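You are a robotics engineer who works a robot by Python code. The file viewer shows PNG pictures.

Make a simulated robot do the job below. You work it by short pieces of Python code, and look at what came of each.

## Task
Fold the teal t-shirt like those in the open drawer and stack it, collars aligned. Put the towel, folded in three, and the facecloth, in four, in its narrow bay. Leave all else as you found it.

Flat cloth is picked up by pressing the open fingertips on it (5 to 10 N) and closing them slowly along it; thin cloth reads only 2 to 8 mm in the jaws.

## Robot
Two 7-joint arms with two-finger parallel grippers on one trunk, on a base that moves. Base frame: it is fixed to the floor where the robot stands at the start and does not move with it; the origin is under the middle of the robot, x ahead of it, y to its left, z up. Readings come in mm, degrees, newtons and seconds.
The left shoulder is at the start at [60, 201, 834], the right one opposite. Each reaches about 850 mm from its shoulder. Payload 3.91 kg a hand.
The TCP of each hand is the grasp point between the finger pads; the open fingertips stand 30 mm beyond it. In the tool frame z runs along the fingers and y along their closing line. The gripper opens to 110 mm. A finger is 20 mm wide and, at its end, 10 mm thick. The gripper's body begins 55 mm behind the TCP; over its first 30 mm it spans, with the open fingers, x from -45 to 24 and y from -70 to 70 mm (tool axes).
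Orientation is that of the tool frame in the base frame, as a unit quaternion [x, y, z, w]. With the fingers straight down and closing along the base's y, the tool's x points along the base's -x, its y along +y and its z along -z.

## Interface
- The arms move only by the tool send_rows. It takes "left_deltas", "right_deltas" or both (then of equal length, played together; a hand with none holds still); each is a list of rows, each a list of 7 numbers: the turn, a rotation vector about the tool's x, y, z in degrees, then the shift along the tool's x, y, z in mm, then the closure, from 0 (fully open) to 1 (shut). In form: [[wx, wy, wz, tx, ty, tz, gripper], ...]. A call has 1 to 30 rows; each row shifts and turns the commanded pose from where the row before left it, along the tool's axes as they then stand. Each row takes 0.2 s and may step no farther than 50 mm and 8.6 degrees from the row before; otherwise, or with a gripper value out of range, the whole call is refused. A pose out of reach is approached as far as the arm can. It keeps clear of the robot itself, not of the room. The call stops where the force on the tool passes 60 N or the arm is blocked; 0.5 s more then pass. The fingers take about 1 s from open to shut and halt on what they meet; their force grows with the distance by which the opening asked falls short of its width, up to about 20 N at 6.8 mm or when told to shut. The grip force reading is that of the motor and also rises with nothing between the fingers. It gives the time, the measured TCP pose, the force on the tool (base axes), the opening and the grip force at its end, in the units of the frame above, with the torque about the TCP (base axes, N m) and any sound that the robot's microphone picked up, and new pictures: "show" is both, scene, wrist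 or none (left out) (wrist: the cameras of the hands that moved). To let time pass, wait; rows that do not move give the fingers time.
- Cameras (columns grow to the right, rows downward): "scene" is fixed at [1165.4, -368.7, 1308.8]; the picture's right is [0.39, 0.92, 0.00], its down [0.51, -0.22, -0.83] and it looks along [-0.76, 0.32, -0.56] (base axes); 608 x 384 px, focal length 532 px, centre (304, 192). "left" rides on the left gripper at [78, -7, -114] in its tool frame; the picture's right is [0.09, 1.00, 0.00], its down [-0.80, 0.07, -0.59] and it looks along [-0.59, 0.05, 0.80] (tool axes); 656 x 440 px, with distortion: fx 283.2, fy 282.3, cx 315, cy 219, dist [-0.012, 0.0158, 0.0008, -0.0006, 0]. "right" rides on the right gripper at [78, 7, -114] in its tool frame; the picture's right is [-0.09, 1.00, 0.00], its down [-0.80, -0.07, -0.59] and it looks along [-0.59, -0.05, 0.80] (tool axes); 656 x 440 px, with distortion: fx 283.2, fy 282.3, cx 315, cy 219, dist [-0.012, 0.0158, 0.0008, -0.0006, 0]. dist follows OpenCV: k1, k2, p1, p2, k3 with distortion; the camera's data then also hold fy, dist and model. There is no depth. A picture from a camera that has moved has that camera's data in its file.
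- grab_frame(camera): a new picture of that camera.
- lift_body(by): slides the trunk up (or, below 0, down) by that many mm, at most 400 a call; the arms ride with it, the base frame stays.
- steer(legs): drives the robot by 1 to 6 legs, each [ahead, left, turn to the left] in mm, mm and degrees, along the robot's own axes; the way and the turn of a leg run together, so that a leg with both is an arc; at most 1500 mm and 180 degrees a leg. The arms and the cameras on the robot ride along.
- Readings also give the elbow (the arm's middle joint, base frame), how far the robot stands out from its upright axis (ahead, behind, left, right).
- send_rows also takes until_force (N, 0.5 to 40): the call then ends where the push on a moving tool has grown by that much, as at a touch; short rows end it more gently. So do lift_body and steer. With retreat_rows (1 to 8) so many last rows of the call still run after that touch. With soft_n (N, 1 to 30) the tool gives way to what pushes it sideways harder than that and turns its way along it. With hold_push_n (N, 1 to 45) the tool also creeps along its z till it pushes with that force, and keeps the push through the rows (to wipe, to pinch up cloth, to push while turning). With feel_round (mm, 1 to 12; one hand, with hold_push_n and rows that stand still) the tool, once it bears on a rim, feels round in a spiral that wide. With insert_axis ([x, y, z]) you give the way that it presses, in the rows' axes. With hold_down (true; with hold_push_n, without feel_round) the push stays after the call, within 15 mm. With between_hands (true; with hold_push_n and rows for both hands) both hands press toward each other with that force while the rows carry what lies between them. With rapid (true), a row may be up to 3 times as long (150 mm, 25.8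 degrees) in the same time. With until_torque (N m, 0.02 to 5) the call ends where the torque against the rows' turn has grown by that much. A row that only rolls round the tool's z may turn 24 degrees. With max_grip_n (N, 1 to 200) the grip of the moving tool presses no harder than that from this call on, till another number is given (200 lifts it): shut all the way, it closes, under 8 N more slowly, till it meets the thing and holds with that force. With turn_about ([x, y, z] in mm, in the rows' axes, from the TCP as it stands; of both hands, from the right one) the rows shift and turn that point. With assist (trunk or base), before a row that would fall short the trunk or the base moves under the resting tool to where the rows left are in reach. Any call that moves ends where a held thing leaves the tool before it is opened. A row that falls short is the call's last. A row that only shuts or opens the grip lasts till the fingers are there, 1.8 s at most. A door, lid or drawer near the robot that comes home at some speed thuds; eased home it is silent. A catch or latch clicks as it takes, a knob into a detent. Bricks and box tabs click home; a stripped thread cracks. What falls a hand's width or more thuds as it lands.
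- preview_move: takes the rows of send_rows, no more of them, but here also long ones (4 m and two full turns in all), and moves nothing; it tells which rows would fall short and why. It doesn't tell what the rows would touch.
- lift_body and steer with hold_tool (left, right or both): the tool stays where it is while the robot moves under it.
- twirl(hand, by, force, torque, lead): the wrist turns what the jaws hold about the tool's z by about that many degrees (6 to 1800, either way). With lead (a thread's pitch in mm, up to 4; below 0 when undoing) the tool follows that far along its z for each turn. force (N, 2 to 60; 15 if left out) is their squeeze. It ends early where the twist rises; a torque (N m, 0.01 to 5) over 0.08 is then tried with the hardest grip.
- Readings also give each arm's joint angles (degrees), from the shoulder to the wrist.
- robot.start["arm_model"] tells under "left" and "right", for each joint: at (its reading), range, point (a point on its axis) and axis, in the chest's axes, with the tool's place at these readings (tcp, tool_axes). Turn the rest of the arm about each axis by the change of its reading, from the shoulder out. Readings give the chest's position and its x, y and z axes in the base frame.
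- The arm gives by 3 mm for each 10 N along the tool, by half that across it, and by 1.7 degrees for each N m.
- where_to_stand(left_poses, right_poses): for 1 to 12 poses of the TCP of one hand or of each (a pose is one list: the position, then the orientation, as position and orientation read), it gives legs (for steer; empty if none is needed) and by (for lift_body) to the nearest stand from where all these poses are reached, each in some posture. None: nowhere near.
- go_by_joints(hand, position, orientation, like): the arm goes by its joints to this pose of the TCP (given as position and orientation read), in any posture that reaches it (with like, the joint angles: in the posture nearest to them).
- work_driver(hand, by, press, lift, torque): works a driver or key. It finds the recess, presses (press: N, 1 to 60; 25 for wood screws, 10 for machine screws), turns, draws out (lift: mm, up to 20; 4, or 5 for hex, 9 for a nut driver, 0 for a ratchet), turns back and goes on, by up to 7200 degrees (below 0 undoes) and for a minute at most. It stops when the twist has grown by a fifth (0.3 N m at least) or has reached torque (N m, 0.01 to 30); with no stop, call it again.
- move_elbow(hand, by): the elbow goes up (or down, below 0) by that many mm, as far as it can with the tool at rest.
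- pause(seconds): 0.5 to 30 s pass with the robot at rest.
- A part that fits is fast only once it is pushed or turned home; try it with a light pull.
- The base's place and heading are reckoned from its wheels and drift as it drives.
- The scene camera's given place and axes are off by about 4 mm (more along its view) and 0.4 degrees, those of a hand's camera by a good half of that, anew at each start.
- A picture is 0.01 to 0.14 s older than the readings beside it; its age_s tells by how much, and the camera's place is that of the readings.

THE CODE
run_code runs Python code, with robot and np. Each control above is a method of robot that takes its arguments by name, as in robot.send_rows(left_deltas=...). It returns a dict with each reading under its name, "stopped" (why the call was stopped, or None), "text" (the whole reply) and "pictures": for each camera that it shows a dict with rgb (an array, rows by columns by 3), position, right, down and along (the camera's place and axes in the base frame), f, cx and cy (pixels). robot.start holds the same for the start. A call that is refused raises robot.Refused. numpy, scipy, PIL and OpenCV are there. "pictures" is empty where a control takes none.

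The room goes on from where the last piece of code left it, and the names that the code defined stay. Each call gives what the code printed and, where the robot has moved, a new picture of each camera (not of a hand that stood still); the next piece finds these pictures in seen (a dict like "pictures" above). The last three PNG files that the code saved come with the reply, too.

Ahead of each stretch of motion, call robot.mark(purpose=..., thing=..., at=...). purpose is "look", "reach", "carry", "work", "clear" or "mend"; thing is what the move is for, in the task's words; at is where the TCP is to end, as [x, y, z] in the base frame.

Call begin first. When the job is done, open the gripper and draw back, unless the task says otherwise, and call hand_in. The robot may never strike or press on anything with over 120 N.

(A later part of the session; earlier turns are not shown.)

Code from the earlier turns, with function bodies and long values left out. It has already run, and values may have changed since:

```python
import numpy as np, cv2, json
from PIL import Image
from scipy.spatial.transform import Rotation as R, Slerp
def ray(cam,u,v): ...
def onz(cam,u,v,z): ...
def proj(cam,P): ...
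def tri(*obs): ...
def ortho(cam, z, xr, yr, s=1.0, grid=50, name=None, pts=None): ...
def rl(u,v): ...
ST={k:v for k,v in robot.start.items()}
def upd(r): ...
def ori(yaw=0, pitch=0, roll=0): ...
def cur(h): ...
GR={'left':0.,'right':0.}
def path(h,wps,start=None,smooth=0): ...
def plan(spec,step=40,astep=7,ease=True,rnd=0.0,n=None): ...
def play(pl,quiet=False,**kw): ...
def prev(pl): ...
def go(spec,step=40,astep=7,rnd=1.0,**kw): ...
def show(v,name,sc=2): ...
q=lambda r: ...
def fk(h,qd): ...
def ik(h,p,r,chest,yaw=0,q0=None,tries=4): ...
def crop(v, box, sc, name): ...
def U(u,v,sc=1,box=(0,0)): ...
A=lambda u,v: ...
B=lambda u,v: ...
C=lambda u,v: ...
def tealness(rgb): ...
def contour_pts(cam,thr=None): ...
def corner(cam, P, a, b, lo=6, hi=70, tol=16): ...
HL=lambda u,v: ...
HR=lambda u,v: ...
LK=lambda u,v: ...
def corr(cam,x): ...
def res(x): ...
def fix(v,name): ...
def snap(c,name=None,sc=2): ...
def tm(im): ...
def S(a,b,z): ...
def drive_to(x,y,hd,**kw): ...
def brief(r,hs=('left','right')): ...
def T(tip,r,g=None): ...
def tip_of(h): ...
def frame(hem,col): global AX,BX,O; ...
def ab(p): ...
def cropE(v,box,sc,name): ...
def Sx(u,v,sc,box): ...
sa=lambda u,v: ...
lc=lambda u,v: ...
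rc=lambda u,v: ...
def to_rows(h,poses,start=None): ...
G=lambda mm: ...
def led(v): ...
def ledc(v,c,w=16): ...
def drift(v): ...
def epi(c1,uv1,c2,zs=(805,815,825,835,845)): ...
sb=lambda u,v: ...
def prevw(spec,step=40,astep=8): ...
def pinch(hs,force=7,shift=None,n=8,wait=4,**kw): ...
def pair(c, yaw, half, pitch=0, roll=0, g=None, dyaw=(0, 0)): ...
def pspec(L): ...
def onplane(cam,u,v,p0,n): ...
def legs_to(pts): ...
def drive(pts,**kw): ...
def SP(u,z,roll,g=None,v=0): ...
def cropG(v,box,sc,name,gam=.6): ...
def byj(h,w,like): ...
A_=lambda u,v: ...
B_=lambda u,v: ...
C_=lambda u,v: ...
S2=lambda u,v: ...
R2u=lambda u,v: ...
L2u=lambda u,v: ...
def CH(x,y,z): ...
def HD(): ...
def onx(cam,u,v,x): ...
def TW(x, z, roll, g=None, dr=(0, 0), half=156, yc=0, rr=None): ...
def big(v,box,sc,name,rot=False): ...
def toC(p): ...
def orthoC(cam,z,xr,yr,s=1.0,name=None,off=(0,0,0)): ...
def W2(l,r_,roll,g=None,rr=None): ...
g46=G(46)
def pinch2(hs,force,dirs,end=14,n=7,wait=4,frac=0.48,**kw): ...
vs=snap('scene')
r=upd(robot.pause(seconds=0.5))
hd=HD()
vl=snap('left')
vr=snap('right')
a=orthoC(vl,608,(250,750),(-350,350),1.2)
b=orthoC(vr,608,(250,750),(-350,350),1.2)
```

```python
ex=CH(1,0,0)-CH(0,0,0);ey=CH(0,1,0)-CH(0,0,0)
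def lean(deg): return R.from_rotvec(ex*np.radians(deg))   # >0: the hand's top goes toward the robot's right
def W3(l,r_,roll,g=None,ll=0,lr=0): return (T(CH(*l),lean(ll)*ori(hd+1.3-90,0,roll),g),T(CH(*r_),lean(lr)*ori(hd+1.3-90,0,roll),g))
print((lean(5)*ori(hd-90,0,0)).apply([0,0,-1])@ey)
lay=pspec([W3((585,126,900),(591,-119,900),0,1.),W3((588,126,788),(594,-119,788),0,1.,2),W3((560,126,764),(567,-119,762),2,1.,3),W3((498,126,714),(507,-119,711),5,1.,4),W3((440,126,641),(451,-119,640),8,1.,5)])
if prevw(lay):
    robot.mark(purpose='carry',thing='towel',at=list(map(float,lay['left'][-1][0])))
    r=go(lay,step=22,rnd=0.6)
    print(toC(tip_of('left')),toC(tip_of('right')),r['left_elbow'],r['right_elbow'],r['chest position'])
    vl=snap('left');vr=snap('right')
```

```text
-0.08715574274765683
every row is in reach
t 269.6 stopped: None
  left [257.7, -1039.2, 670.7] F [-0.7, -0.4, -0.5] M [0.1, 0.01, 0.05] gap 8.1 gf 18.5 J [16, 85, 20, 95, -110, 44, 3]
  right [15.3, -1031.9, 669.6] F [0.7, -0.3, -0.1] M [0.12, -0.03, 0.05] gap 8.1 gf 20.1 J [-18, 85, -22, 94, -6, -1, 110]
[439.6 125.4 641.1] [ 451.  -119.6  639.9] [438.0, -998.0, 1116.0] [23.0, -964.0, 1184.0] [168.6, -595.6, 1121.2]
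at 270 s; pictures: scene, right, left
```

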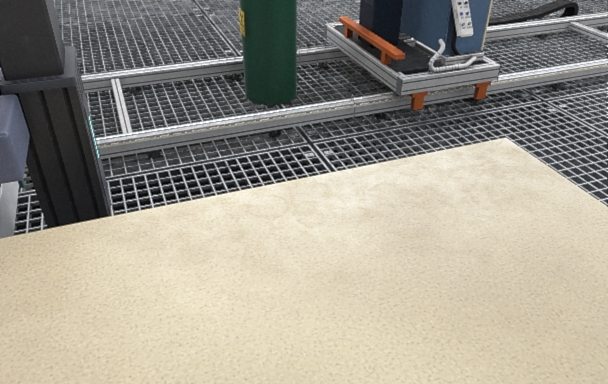

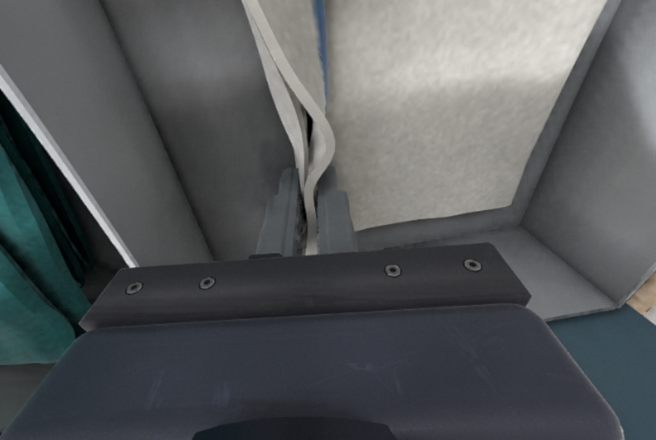

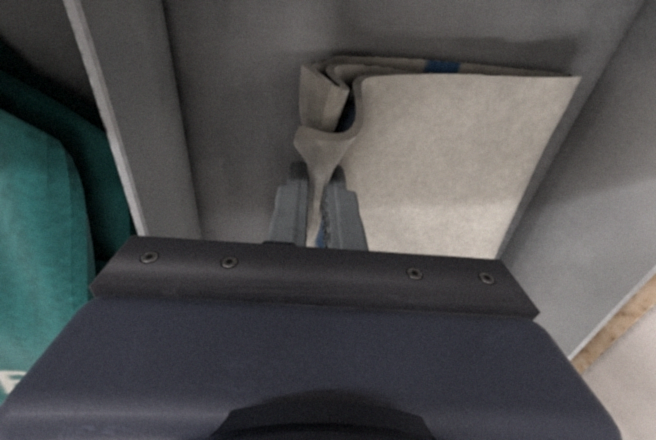

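```python
print('far fold',toC(onz(vl,581,77,620)),toC(onz(vr,512,204,620)),'div top',toC(onz(vl,100,115,685)),toC(onz(vr,70,175,685)),'div foot',toC(onz(vl,182,120,608)),toC(onz(vr,165,150,608)))
g28=G(28)
rel=pspec([W3((430,126,639),(441,-119,639),6,g28,5)])
out=pspec([W3((414,126,640),(421,-119,640),0,g28,5),W3((418,124,720),(424,-119,720),0,g28,5),W3((480,120,930),(480,-119,930),0,g46,0)])
if prevw(out):
    robot.mark(purpose='clear',thing='towel',at=list(map(float,out['left'][-1][0])))
    r=play(plan(rel,n=4,ease=False),quiet=True)
    pl=plan(pspec([W3((414,126,640),(421,-119,640),0,g28,5)]),n=2,ease=False)
    if not r['stopped']: r=play(pl,quiet=True)
    if not r['stopped']: r=go({h:v[1:] for h,v in out.items()},step=40,rnd=0.6)
    print(r['stopped'],toC(tip_of('left')),toC(tip_of('right')))
    vl=snap('left');vr=snap('right')
    a=orthoC(vl,622,(300,700),(-280,280),1.6);b=orthoC(vr,622,(300,700),(-280,280),1.6)
    Image.fromarray(np.vstack([a,b])).save('a.png')
```

```text
far fold [603.3 189.7 620. ] [ 611.7 -173.   620. ] div top [358.5 164.1 685. ] [364.7 -79.  685. ] div foot [362.7 145.5 608. ] [ 367.  -101.3  608. ]
every row is in reach
t 274.1 stopped: None
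  left [250.9, -1084.0, 960.3] F [0.2, -0.2, -0.3] M [0.02, 0.01, 0.0] gap 45.9 gf 0.1 J [19, 52, 46, 97, -62, 67, -34]
  right [14.3, -1065.8, 959.8] F [0.3, 0.1, -0.3] M [-0.03, 0.03, 0.0] gap 45.9 gf 0.0 J [-26, 44, -19, 97, -9, 45, 108]
None [480.8 119.4 930.3] [ 480.9 -118.1  929.8]
at 274 s; pictures: scene, right, left, a.png
```

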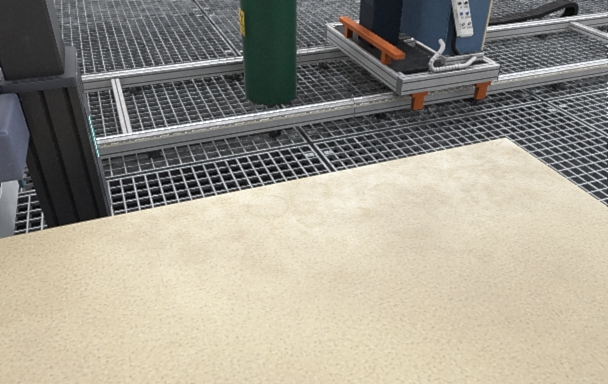

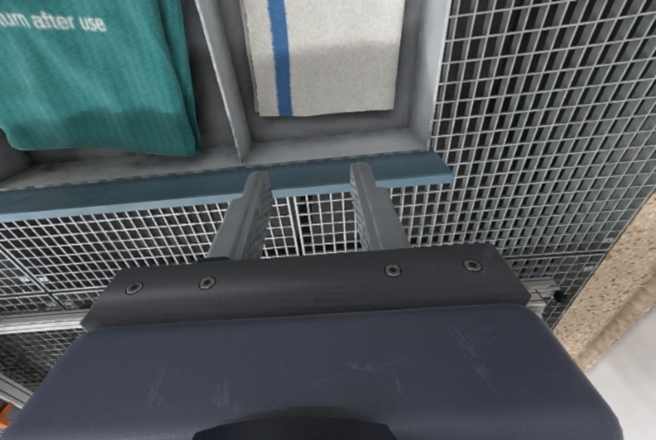

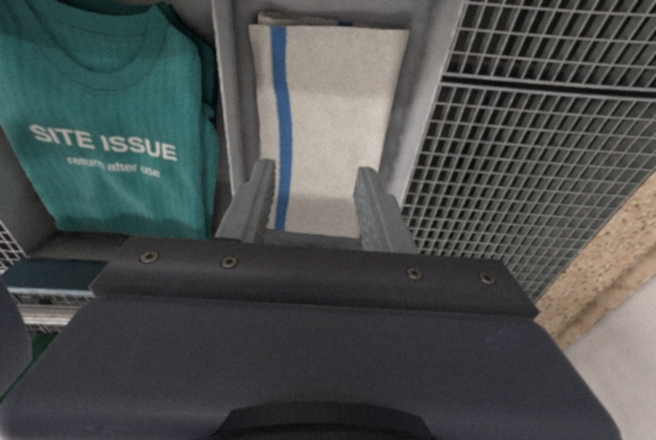

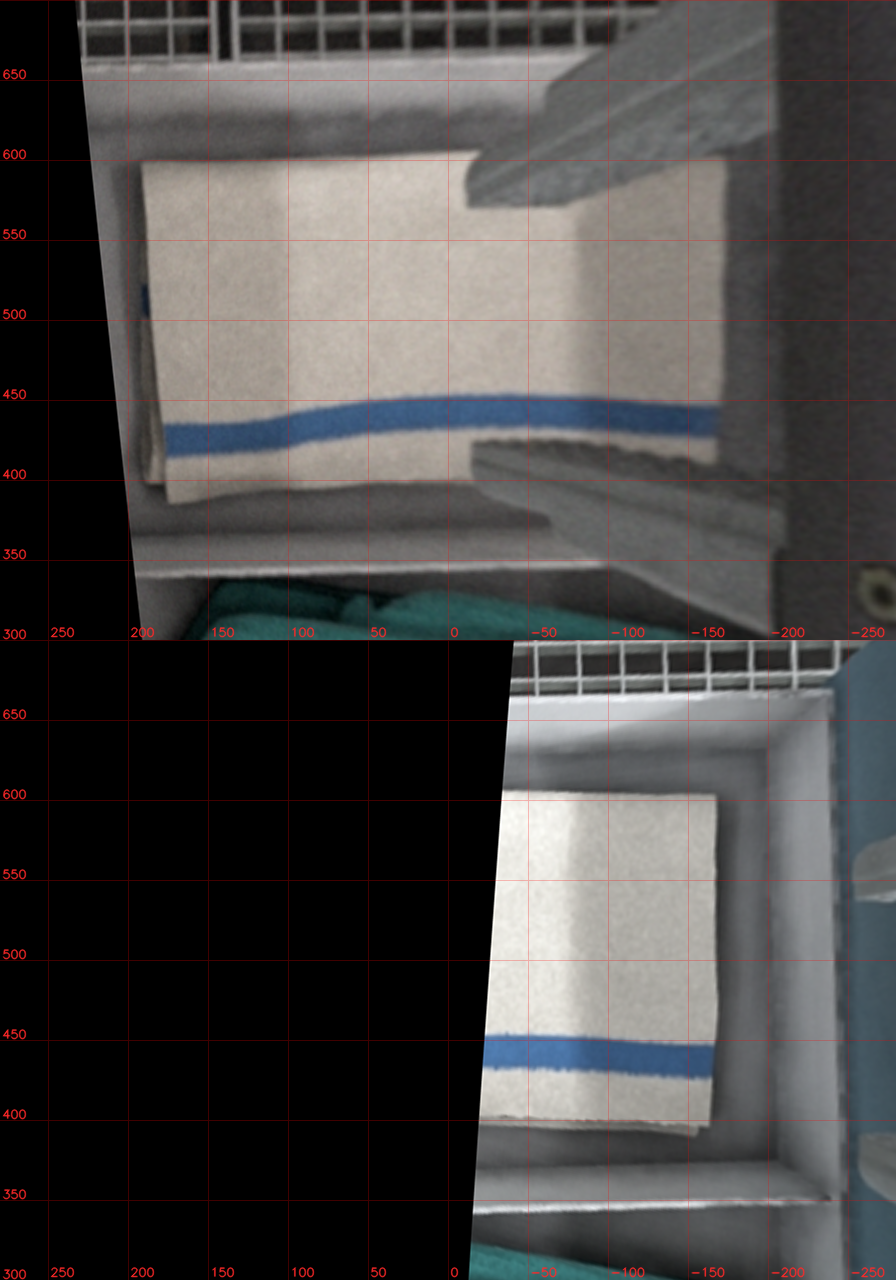

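```python
def chest_at(x,y,h): return np.array([x+4*np.cos(np.radians(h)),y+4*np.sin(np.radians(h)),1122.])
ya=-96.8
tests={'Rpinch':('right',T((478,-1103,803),ori(ya-90))),'Lpinch':('left',T((709,-1128,803),ori(ya-90))),
'Rland':('right',T((499,-891,820),ori(ya-90,0,5))),'Lland':('left',T((739,-922,820),ori(ya-90,0,5))),
'L2a':('left',T((722,-942,803),ori(ya))),'L2b':('left',T((722,-942,803),ori(ya-180))),
'L2a land':('left',T((527,-917,825),ori(ya))),'L2b land':('left',T((527,-917,825),ori(ya-180))),
'Lbay a':('left',T((170,-1100,650),ori(-92))),'Lbay b':('left',T((170,-1100,650),ori(-272))),'Lbay c':('left',T((200,-1070,650),ori(-182))),
'Rpick':('right',T((505,-915,806),ori(ya))),'Rpick b':('right',T((505,-915,806),ori(ya-180))),'Rbay':('right',T((120,-1100,650),ori(-92)))}
for st in [(260,-590,-75),(250,-605,-80)]:
    print(st)
    for k,(h,w) in tests.items():
        e,q=ik(h,w[0],w[1],chest_at(*st),st[2],q0=ST[h+'_joint angles'],tries=2);print('  ',k,e,q)
```

```text
(260, -590, -75)
   Rpinch 0.0 [-34.  82. -18.  58.   1.  51. 141.]
   Lpinch 0.0 [ 27.  75.  39.  51. -64.  68. -97.]
   Rland 0.0 [-66.  74. -22.  91.  10.  33. 159.]
   Lland 0.0 [ 57.  50.  40. 101. -70.  45. -88.]
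   L2a 0.0 [ 43.  51.  27.  96. -62.  45.   1.]
   L2b 0.0 [ 48.  54.  35.  96. 111. -50.   4.]
   L2a land 0.0 [ 25.  52.  31. 119. -79.  45.  47.]
   L2b land 0.0 [  34.   57.   42.  119.  -85.   55. -132.]
   Lbay a 0.0 [-29. 115.  32.  28. -59.  60.  42.]
   Lbay b 0.0 [ -35.  113.   11.   28.  -33.   56. -143.]
   Lbay c 0.0 [-22. 107.  30.  48. -67.  54. -37.]
   Rpick 0.0 [-45.  74.  -1.  85. -22.  38.  86.]
   Rpick b 0.0 [-24.  79.  28.  85. 119. -52. 109.]
   Rbay 0.0 [ 14.  74.  -8.  89. -44.  16.  44.]
(250, -605, -80)
   Rpinch 0.0 [-39.  86. -16.  52.   0.  54. 143.]
   Lpinch 0.0 [ 36.  69.  37.  61. -62.  64. -96.]
   Rland 0.0 [-70.  77. -19.  86.   8.  36. 161.]
   Lland 0.0 [ 61.  43.  32. 105. -62.  37. -96.]
   L2a 0.0 [ 50.  47.  25. 101. -61.  40.  -2.]
   L2b 0.0 [ 47.  45.  20. 101. 124. -38.  -4.]
   L2a land 0.0 [ 30.  46.  27. 125. -81.  39.  48.]
   L2b land 0.0 [  41.   51.   40.  125.  -87.   50. -130.]
   Lbay a 0.0 [-31. 104.   4.  46. -31.  45.  43.]
   Lbay b 0.0 [ -25.  105.   17.   46.  -49.   49. -131.]
   Lbay c 0.0 [-14. 102.  28.  60. -72.  50. -28.]
   Rpick 0.0 [-50.  77.   1.  80. -22.  40.  86.]
   Rpick b 0.0 [-32.  82.  27.  80. 122. -53. 106.]
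   Rbay 0.0 [  7.  76.  -8.  88. -46.  17.  47.]
at 274 s; pictures: none, as the robot has not moved
```

```python
robot.mark(purpose='reach',thing='facecloth',at=[709.,-1120.,930.])
r=drive([(258,-593,-76)])
hd=HD();print(hd,ST['chest position'])
def WF(l,r_,roll=0,g=None,yaw=None):
    y_=(ya if yaw is None else yaw)-90
    return (T(l,ori(y_,0,roll),g),T(r_,ori(y_,0,roll),g))
hv=pspec([WF((712,-1095,905),(482,-1070,905),0,g46)])
if 'cut short' not in r and not r['stopped'] and prevw(hv):
    r=go(hv,step=40)
    print(tip_of('left'),tip_of('right'),r['left_elbow'],r['right_elbow'])
    vl=snap('left');vr=snap('right')
    a=ortho(vl,802,(380,850),(-1250,-780),1.6);b=ortho(vr,802,(380,850),(-1250,-780),1.6)
    Image.fromarray(np.hstack([a,b])).save('a.png')
```

```text
base [263.4, -593.5, -75.5]
t 275.9 stopped: None
  left [496.1, -1032.8, 959.9] F [0.1, -0.2, -0.4] M [0.03, 0.0, 0.0] gap 45.9 gf 0.0 J [19, 52, 46, 97, -62, 67, -34]
  right [266.1, -1091.1, 959.9] F [0.2, -0.1, -0.2] M [0.01, 0.0, 0.0] gap 45.9 gf 0.0 J [-26, 44, -19, 97, -9, 45, 108]
-75.64692442574066 [261.3, -596.4, 1123.1]
every row is in reach
t 278.6 stopped: None
  left [711.1, -1095.9, 936.0] F [0.1, -0.2, -0.6] M [0.01, 0.01, 0.0] gap 45.9 gf 0.1 J [32, 61, 46, 66, -63, 75, -93]
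  right [482.0, -1069.7, 935.1] F [0.1, -0.2, 0.0] M [0.03, 0.01, 0.0] gap 45.9 gf 0.0 J [-43, 69, -20, 67, 3, 57, 143]
[  711.16345255 -1095.84363108   906.00012006] [  482.05990366 -1069.70360142   905.10006002] [730.0, -793.0, 1224.0] [292.0, -885.0, 1312.0]
at 279 s; pictures: scene, right, left, a.png
```

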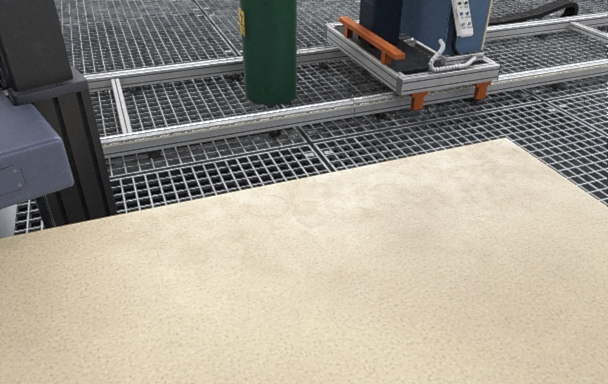

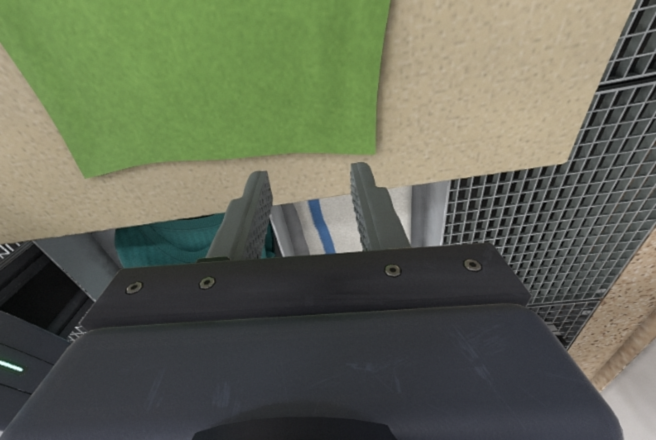

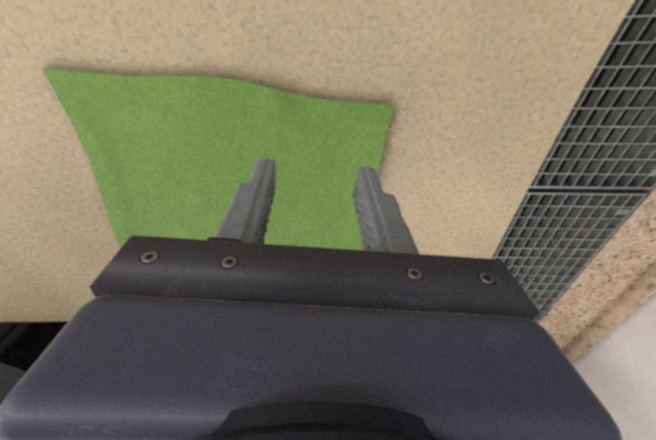

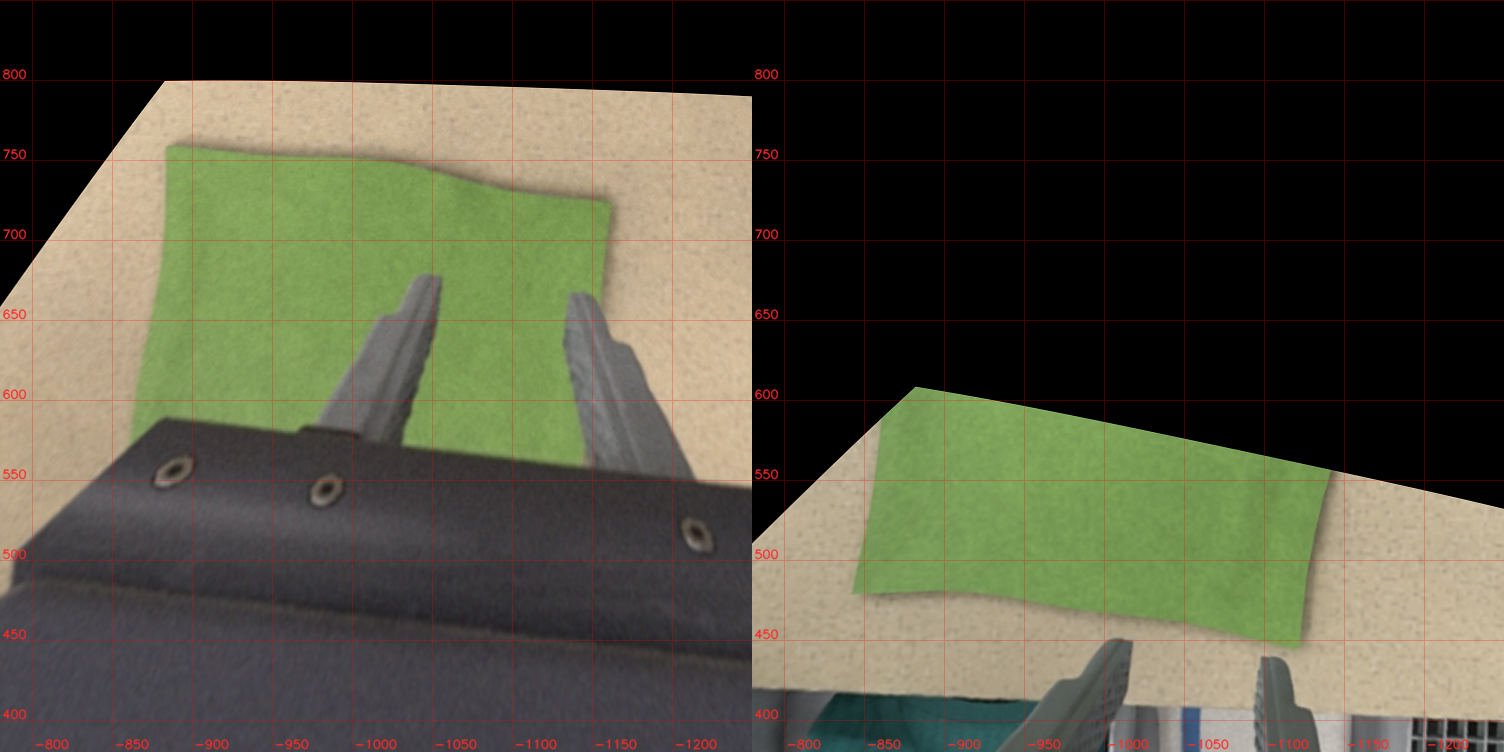

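```python
FL,FR,NL,NR=[onz(c,u,v,802) for c,u,v in [(vl,44,69),(vl,392,105),(vr,85,178),(vr,375,153)]]
print(FL.round(),FR.round(),NL.round(),NR.round())
nz=lambda a:a/np.linalg.norm(a)
u_=nz(FL-NL+FR-NR);v_=nz(FL-FR+NL-NR);ya=np.degrees(np.arctan2(-v_[1],-v_[0]));print(u_,v_,ya)
Z=lambda p,z:np.array([p[0],p[1],z])
pL=FR-20*u_+30*v_;pR=NR+20*u_+30*v_
dn=pspec([WF(Z(pL,835),Z(pR,835),0,g46),WF(Z(pL,805),Z(pR,805),0,g46)])
robot.mark(purpose='reach',thing='facecloth',at=list(map(float,dn['left'][-1][0])))
r=go(dn,step=28,rnd=0.5)
print(tip_of('left'),tip_of('right'))
a0=snap('left');b0=snap('right')
if not r['stopped']:
    robot.mark(purpose='work',thing='facecloth',at=list(map(float,cur('left')[0]+19*v_)))
    r=pinch2(['left','right'],7,{'left':v_,'right':v_},end=10,n=6,frac=0.55)
    print(tip_of('left'),tip_of('right'))
    vl=snap('left');vr=snap('right')
    Image.fromarray(np.vstack([np.hstack([a0['rgb'][80:260,200:440],b0['rgb'][80:260,200:440]]),np.hstack([vl['rgb'][80:260,200:440],vr['rgb'][80:260,200:440]])])).resize((1440,1080),Image.BICUBIC).save('a.png')
```

```text
[ 758. -886.  802.] [  723. -1161.   802.] [ 479. -843.  802.] [  445. -1122.   802.]
[ 0.9894015  -0.14520565  0.        ] [0.12347139 0.99234813 0.        ] -97.0924891822874
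t 280.4 stopped: None
  left [707.0, -1127.8, 834.9] F [-0.4, -0.4, 0.7] M [0.05, 0.01, 0.01] gap 45.9 gf 0.1 J [29, 75, 42, 54, -67, 69, -96]
  right [468.8, -1095.5, 835.3] F [0.1, 0.2, 0.6] M [0.02, -0.02, 0.0] gap 45.9 gf 0.1 J [-36, 80, -20, 62, 4, 49, 140]
[  706.87257376 -1127.9120679    804.90047995] [  468.85990366 -1095.50360142   805.30006002]
t 283.7 stopped: None
  left [708.1, -1110.4, 833.5] F [-0.8, -1.7, 7.6] M [0.01, -0.01, 0.01] gap 4.8 gf 20.3 J [32, 72, 42, 60, -67, 67, -94]
  right [471.7, -1077.2, 833.6] F [-0.2, -1.6, 6.2] M [0.0, 0.0, 0.01] gap 4.8 gf 19.5 J [-38, 79, -20, 66, 4, 47, 141]
[  708.08830278 -1110.57959726   803.50053987] [  471.7 -1077.2   803.6]
at 284 s; pictures: scene, right, left, a.png
```

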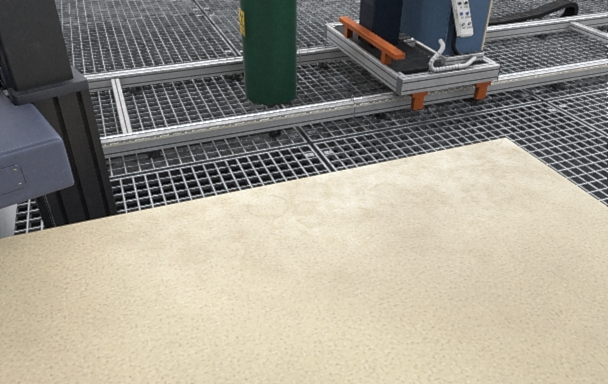

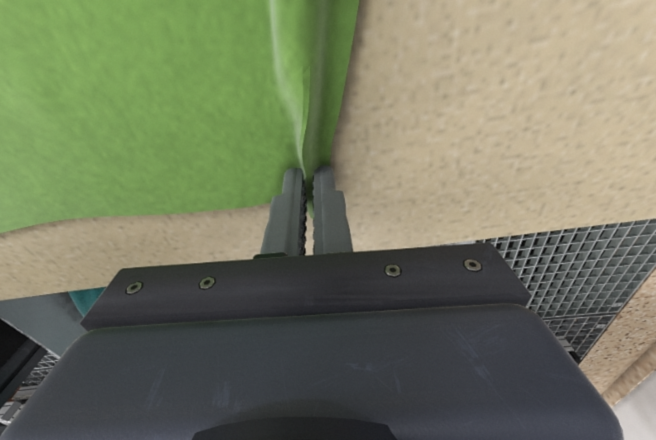

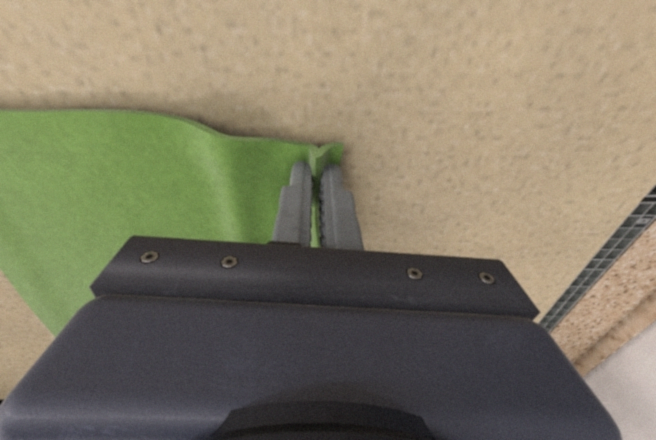

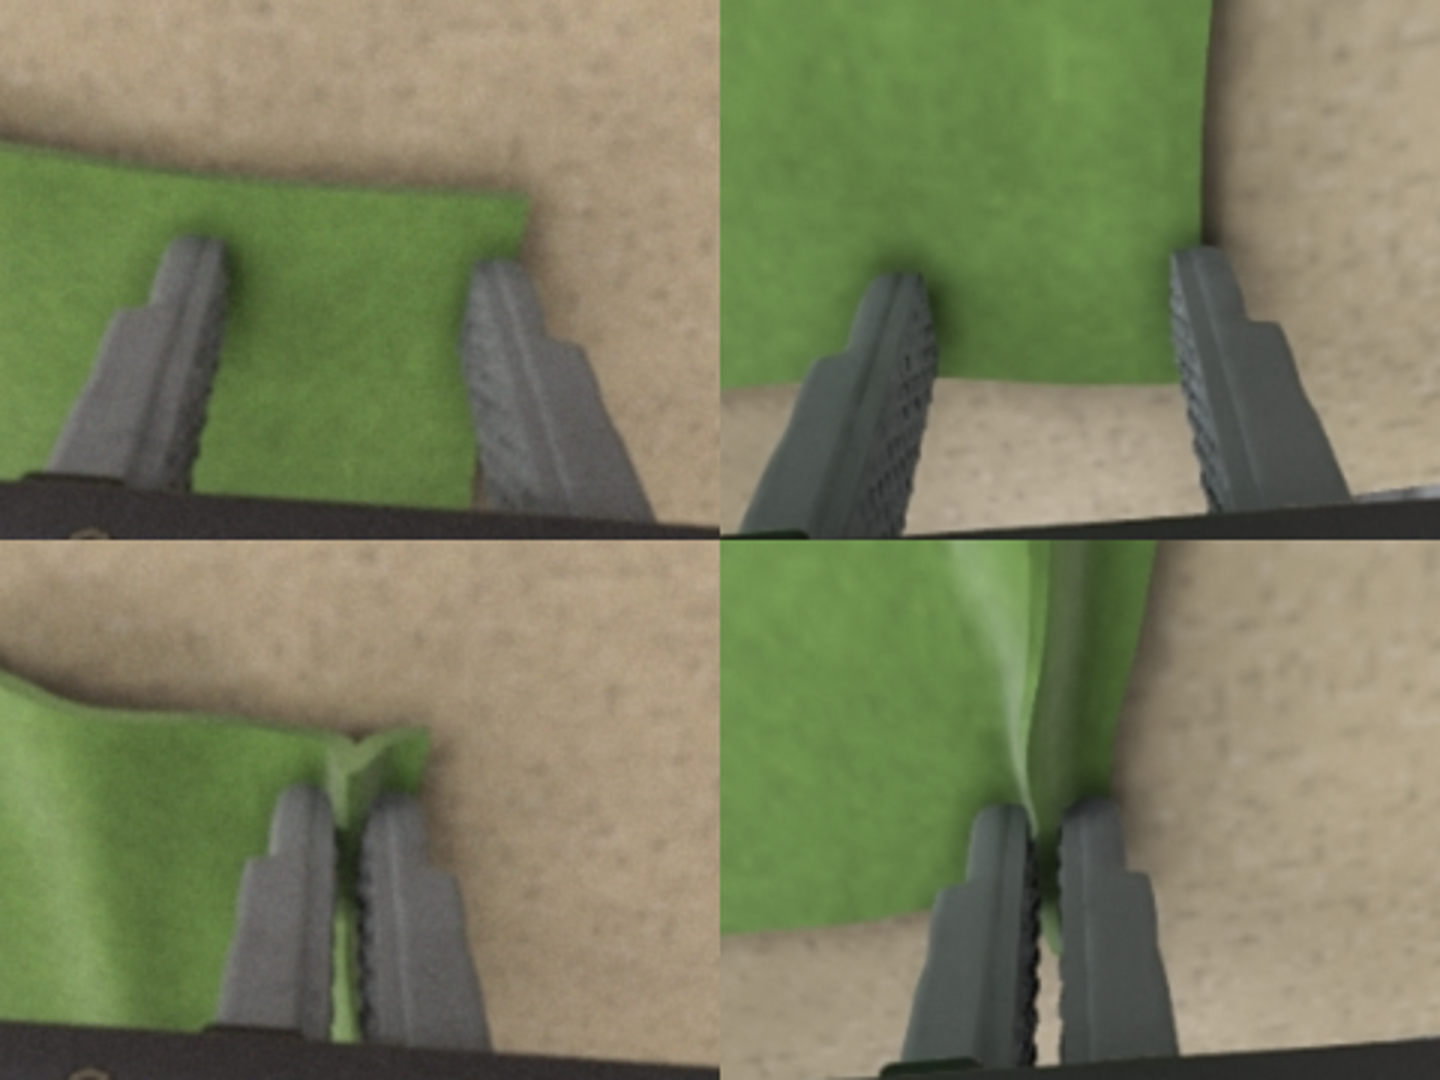

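```python
tL,tR=tip_of('left'),tip_of('right')
qL=FL-20*u_-54*v_;qR=NL+20*u_-54*v_
print(qL,qR,np.linalg.norm((qL-qR)[:2]),np.linalg.norm(tL-tR))
mL=(tL+qL)/2;mR=(tR+qR)/2
f1=pspec([WF(Z(tL+5*v_,815),Z(tR+5*v_,815),0,1.),WF(Z(mL,888),Z(mR,888),0,1.),WF(Z(qL,819),Z(qR,819),4,1.)])
if prevw(f1):
    robot.mark(purpose='work',thing='facecloth',at=list(map(float,f1['left'][-1][0])))
    r=go(f1,step=20,rnd=0.6)
    print(tip_of('left'),tip_of('right'),r['left_elbow'],r['right_elbow'])
    vl=snap('left');vr=snap('right')
    a=ortho(vl,803,(400,820),(-1120,-780),2);b=ortho(vr,803,(400,820),(-1120,-780),2)
    Image.fromarray(np.hstack([a,b])).save('a.png')
```

```text
[ 731.89011754 -936.24325635  802.        ] [ 492.01644141 -899.48985632  802.        ] 242.67301645376162 238.73340172324157
every row is in reach
t 287.0 stopped: None
  left [732.3, -932.5, 846.4] F [-1.7, -0.5, 0.5] M [0.04, 0.01, 0.0] gap 4.4 gf 20.0 J [57, 52, 42, 100, -72, 48, -86]
  right [492.0, -896.1, 846.8] F [1.6, -0.8, 0.7] M [0.03, -0.05, 0.02] gap 4.4 gf 19.2 J [-65, 74, -22, 91, 12, 32, 155]
[ 731.94387012 -934.46072317  816.46626091] [ 491.69819209 -898.12356388  816.86984629] [778.0, -675.0, 1243.0] [351.0, -776.0, 1311.0]
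at 287 s; pictures: scene, right, left, a.png
```

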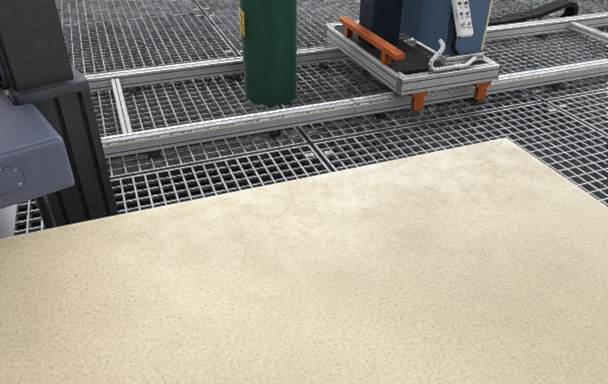

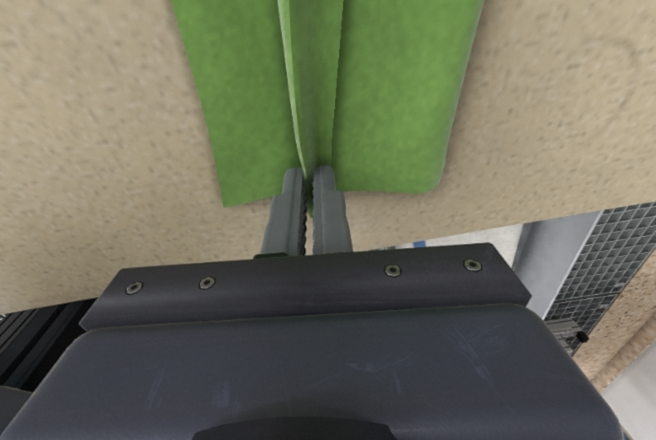

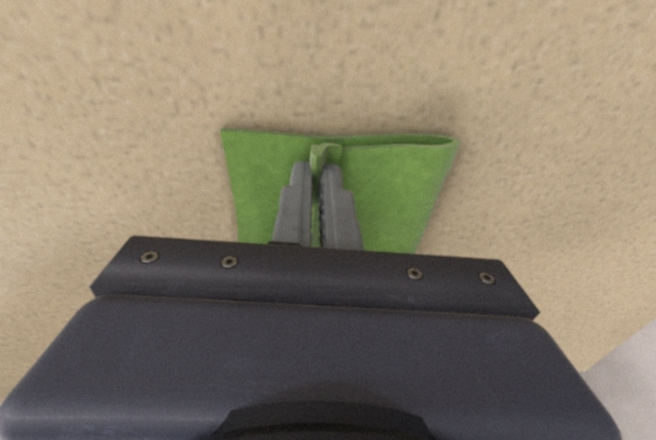

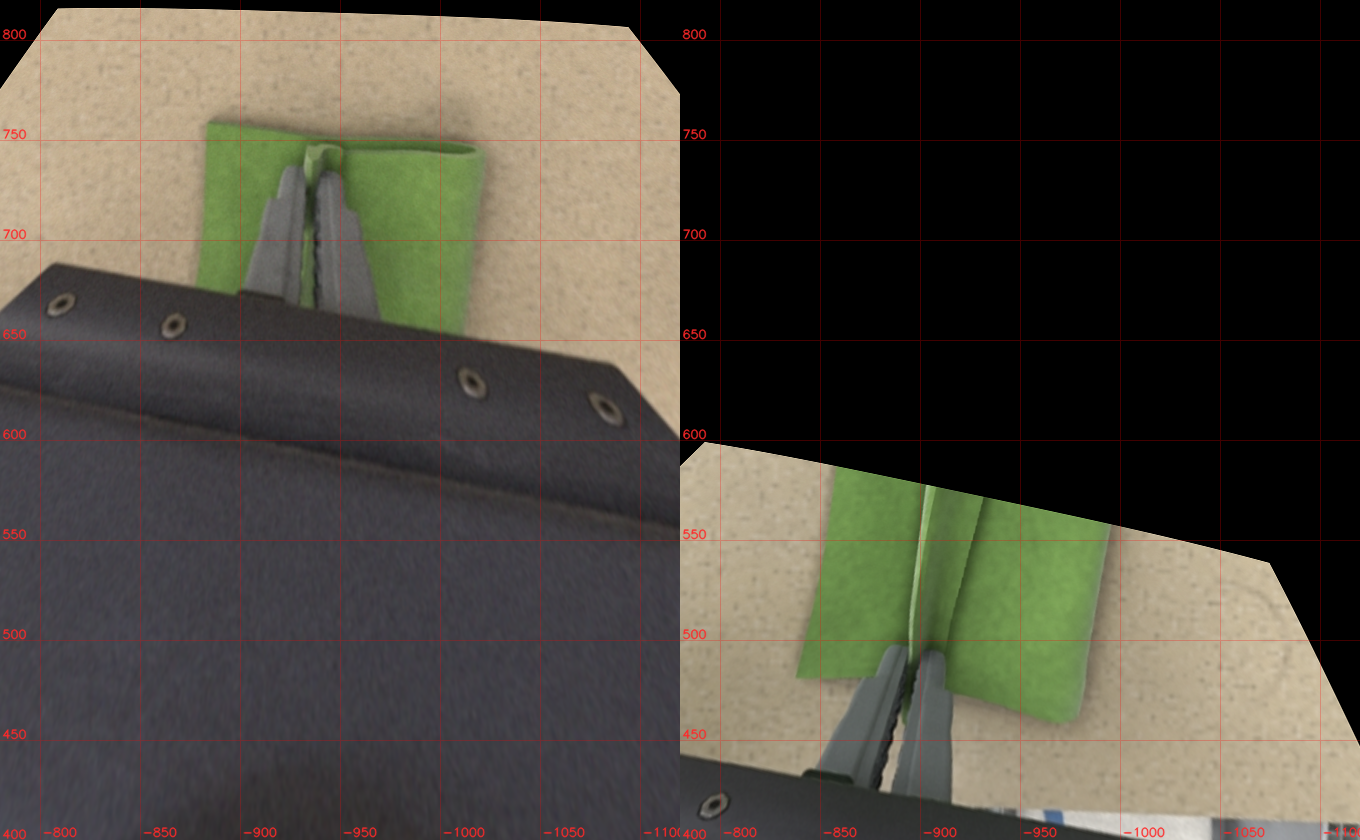

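```python
tL,tR=tip_of('left'),tip_of('right');g34=G(34);g50=G(50)
rel=pspec([WF(Z(tL+15*v_,817),Z(tR+15*v_,817),1,g34)])
sw=pspec([WF(Z(tL+40*v_,817),Z(tR+40*v_,817),-3,g34),WF(Z(tL+66*v_,819),Z(tR+66*v_,819),-5,g34)])
yu=np.degrees(np.arctan2(u_[1],u_[0]))-90
E=np.array([751.,-953,0])
nx={'left':[T(Z(tL+66*v_,855),ori(ya-85,0,-3),g34),T(Z(E-45*u_,885),ori(yu),g50)],
    'right':[T(Z(tR+58*v_-15*u_,860),ori(ya-90,0,-3),g34),T((275,-1025,905),ori(ya-90),G(56))]}
if prevw({h:sw[h]+nx[h] for h in sw}):
    robot.mark(purpose='clear',thing='facecloth',at=list(map(float,sw['left'][-1][0])))
    r=play(plan(rel,n=4,ease=False),quiet=True)
    if not r['stopped']: r=play(plan(sw,n=4,ease=False),quiet=True)
    robot.mark(purpose='reach',thing='facecloth',at=list(map(float,nx['left'][-1][0])))
    if not r['stopped']: r=go(nx,step=35,astep=8,rnd=0.6)
    print(tip_of('left'),tip_of('right'),r['left_elbow'],r['right_elbow'])
    vl=snap('left');vr=snap('right')
    a=ortho(vl,805,(400,820),(-1120,-780),2,name='a.png')
```

```text
every row is in reach
t 292.9 stopped: None
  left [706.6, -947.3, 914.3] F [0.2, -0.1, -0.4] M [0.01, 0.02, 0.0] gap 48.5 gf 0.1 J [43, 40, 33, 100, -54, 52, -2]
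  right [273.8, -1025.4, 934.3] F [0.2, 0.0, 0.0] M [0.0, 0.01, 0.0] gap 55.5 gf 0.1 J [-38, 45, -29, 110, 2, 35, 126]
[ 706.60600569 -947.21531972  884.30012011] [  273.8673299  -1025.28394294   904.30030004] [731.0, -702.0, 1314.0] [184.0, -870.0, 1397.0]
at 293 s; pictures: scene, right, left, a.png
```

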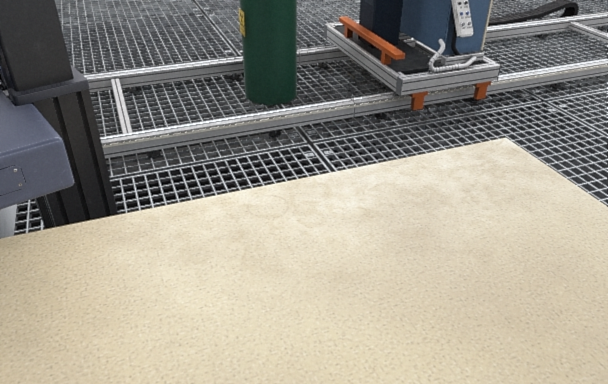

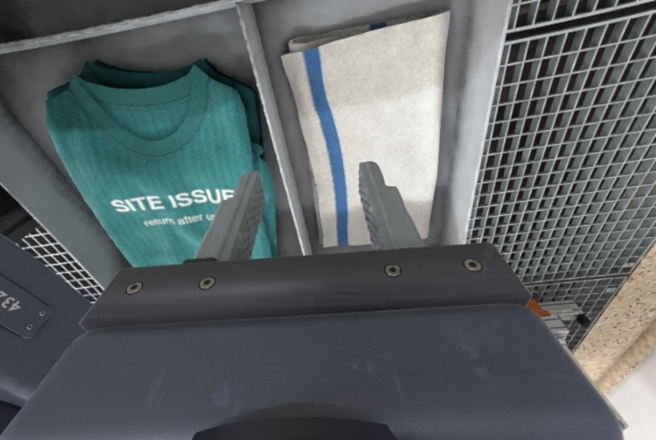

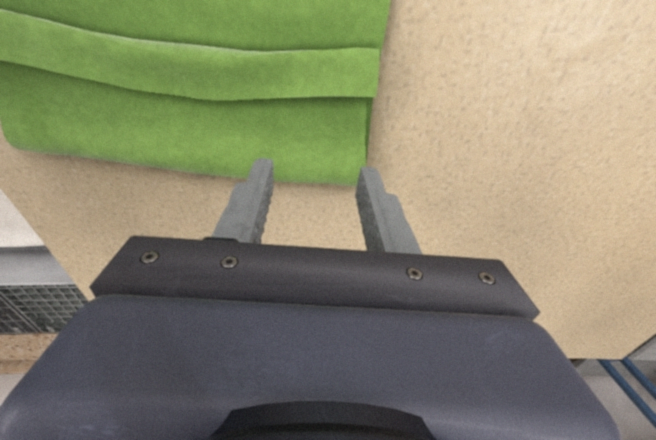

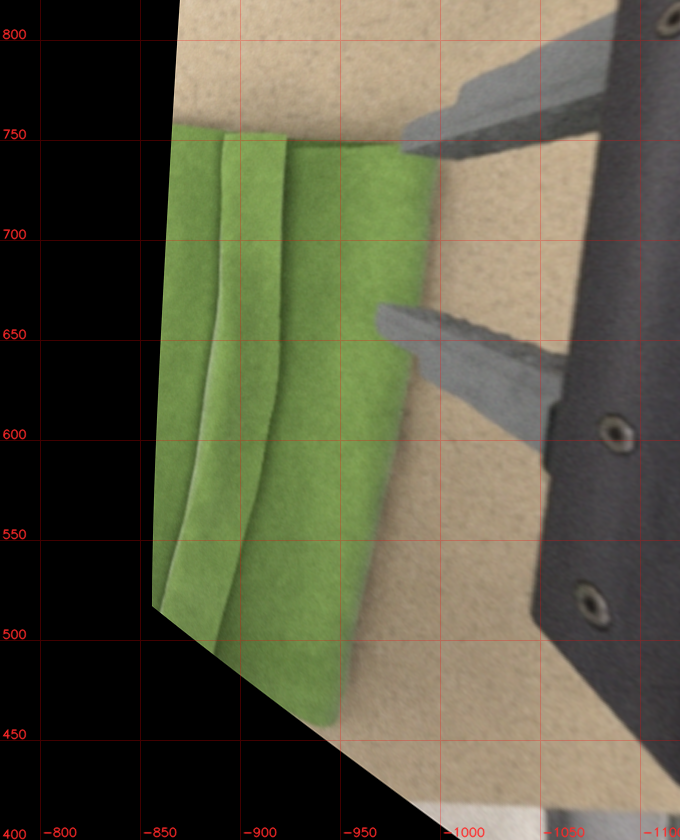

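```python
dv=lambda a:np.array([np.cos(np.radians(a)),np.sin(np.radians(a)),0])
yL,yR=-93.,-101.
vL,vR=-dv(yL),-dv(yR)
cL=np.array([718,-921,0])-32*vL;cR=np.array([512,-891,0])-32*vR
hv={'left':[T(Z(cL,868),ori(yL-60,0,-2.5),G(34)),T(Z(cL,838),ori(yL-90,0,-2.5),g28)],
    'right':[T(Z(cR-50*u_,880),ori(yR-90,0,-2.5),G(34)),T(Z(cR,838),ori(yR-90,0,-2.5),g28)]}
if prevw(hv):
    robot.mark(purpose='mend',thing='facecloth',at=list(map(float,hv['left'][-1][0])))
    r=go(hv,step=35,astep=8,rnd=0.6)
    print(tip_of('left'),tip_of('right'),r['left_elbow'],r['right_elbow'])
    vl=snap('left');vr=snap('right')
    a=ortho(vl,807,(420,800),(-1060,-780),2.4);b=ortho(vr,807,(420,800),(-1060,-780),2.4)
    Image.fromarray(np.hstack([a,b])).save('a.png')
```

```text
every row is in reach
t 295.9 stopped: None
  left [716.6, -954.6, 868.3] F [0.1, -0.1, -0.3] M [0.0, 0.0, 0.02] gap 28.1 gf 0.1 J [49, 53, 42, 96, -68, 59, -82]
  right [506.5, -923.9, 867.2] F [0.2, -0.5, -0.2] M [0.07, 0.0, 0.0] gap 28.5 gf 0.1 J [-58, 73, -20, 84, 13, 41, 153]
[ 716.69780426 -953.34223365  838.32653744] [ 506.79325865 -922.72246295  837.22455328] [767.0, -707.0, 1247.0] [338.0, -814.0, 1311.0]
at 296 s; pictures: scene, right, left, a.png
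```

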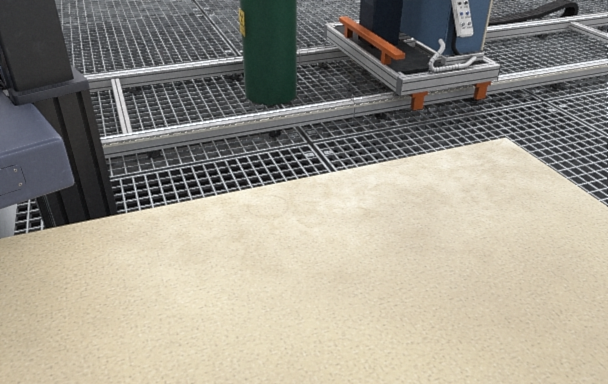

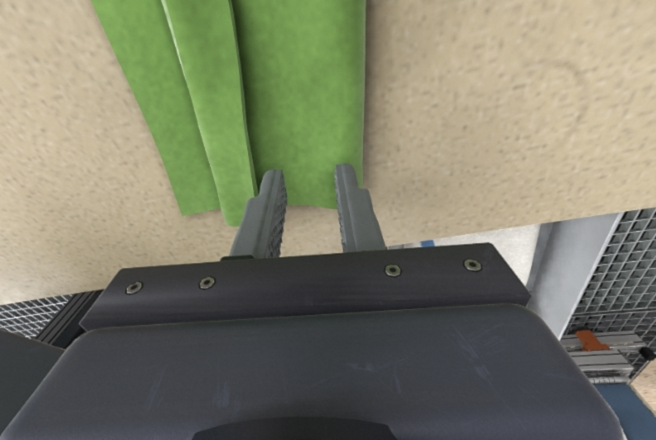

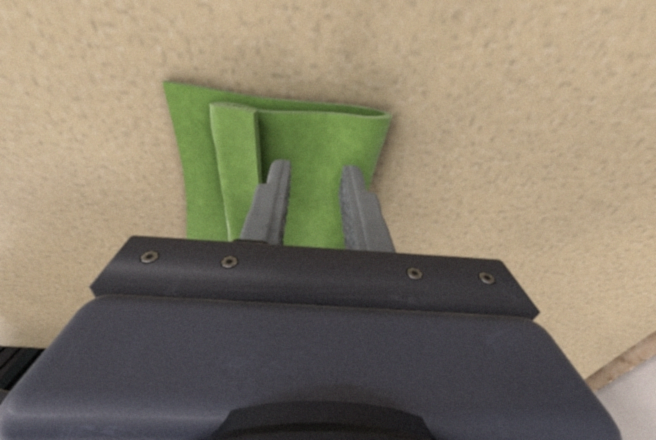

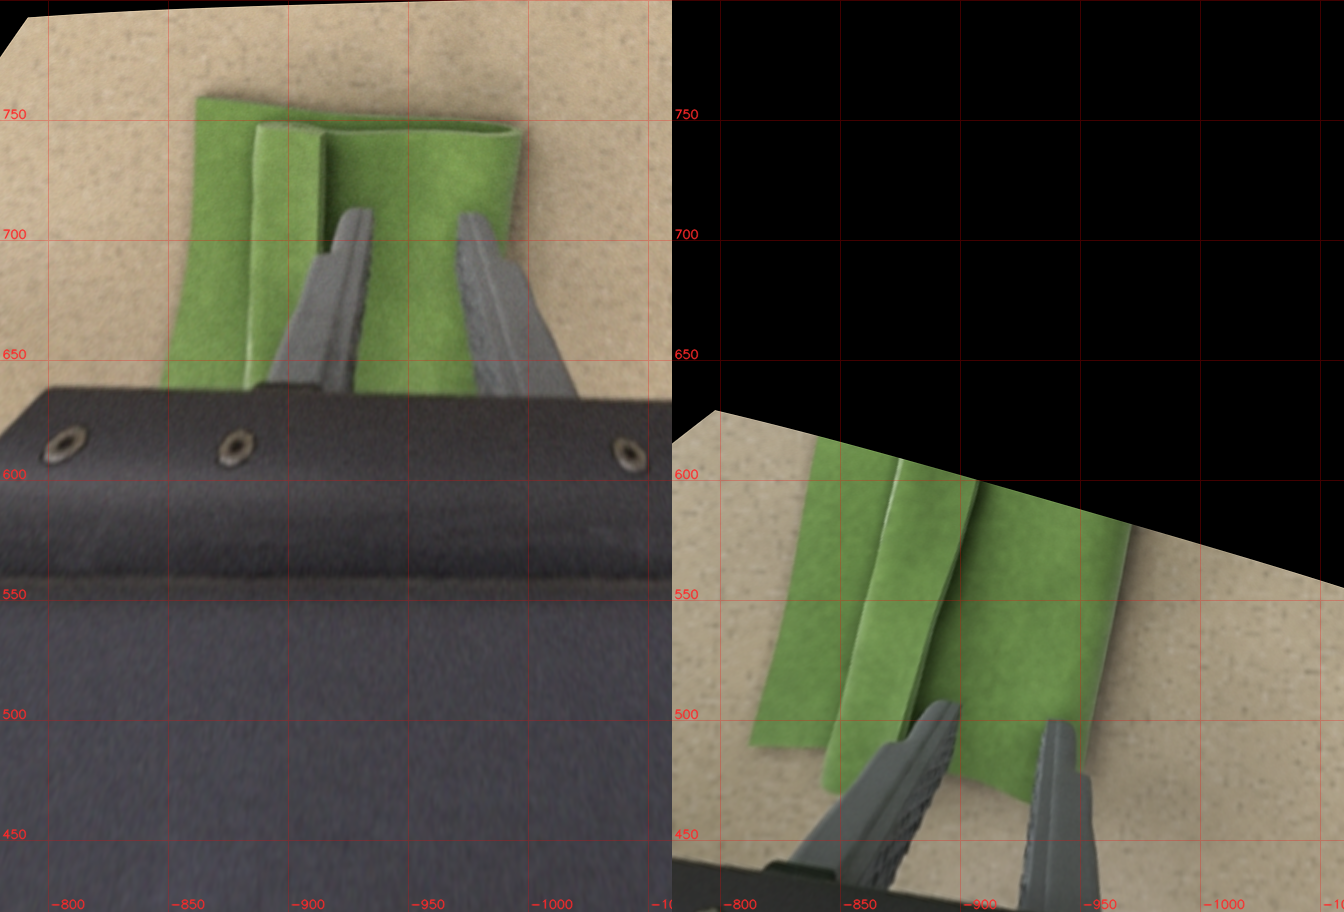

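```python
tL,tR=tip_of('left'),tip_of('right')
dn={'left':[T(Z(tL+3*vL,811),ori(yL-90,0,-3),g28)],'right':[T(Z(tR+5*vR+3*u_,811),ori(yR-90,0,-3),g28)]}
robot.mark(purpose='mend',thing='facecloth',at=list(map(float,dn['left'][-1][0])))
r=play(plan(dn,n=3),quiet=True)
rows={}
for h,vv in (('left',vL),('right',vR)):
    sg=np.sign(cur(h)[1].inv().apply(vv)[1]);n=10;st=(104-28)/n
    rows[h]=[[0,0,0,0,0,0,g28]]*6+[[0,0,0,0,float(sg*st/2),0,G(28+st*(i+1))] for i in range(n)]+[[0,0,0,0,0,0,G(104)]]
r=upd(robot.send_rows(left_deltas=rows['left'],right_deltas=rows['right'],hold_push_n=4));GR['left']=GR['right']=G(104);brief(r)
print(tip_of('left'),tip_of('right'))
vl=snap('left');vr=snap('right')
a=ortho(vl,807,(420,800),(-1060,-780),2.4);b=ortho(vr,807,(420,800),(-1060,-780),2.4)
Image.fromarray(np.hstack([a,b])).save('a.png')
```

```text
t 300.9 stopped: None
  left [718.4, -913.9, 841.7] F [-0.2, -0.6, 0.3] M [0.04, -0.02, 0.01] gap 104.0 gf 0.1 J [53, 52, 38, 102, -71, 53, -79]
  right [517.3, -882.8, 841.4] F [0.2, -0.4, 0.6] M [-0.03, 0.0, 0.01] gap 101.8 gf 0.4 J [-61, 76, -19, 85, 16, 37, 156]
[ 718.56054323 -912.34367929  811.74082625] [ 517.67983606 -881.39103138  811.43551215]
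at 301 s; pictures: scene, right, left, a.png
```

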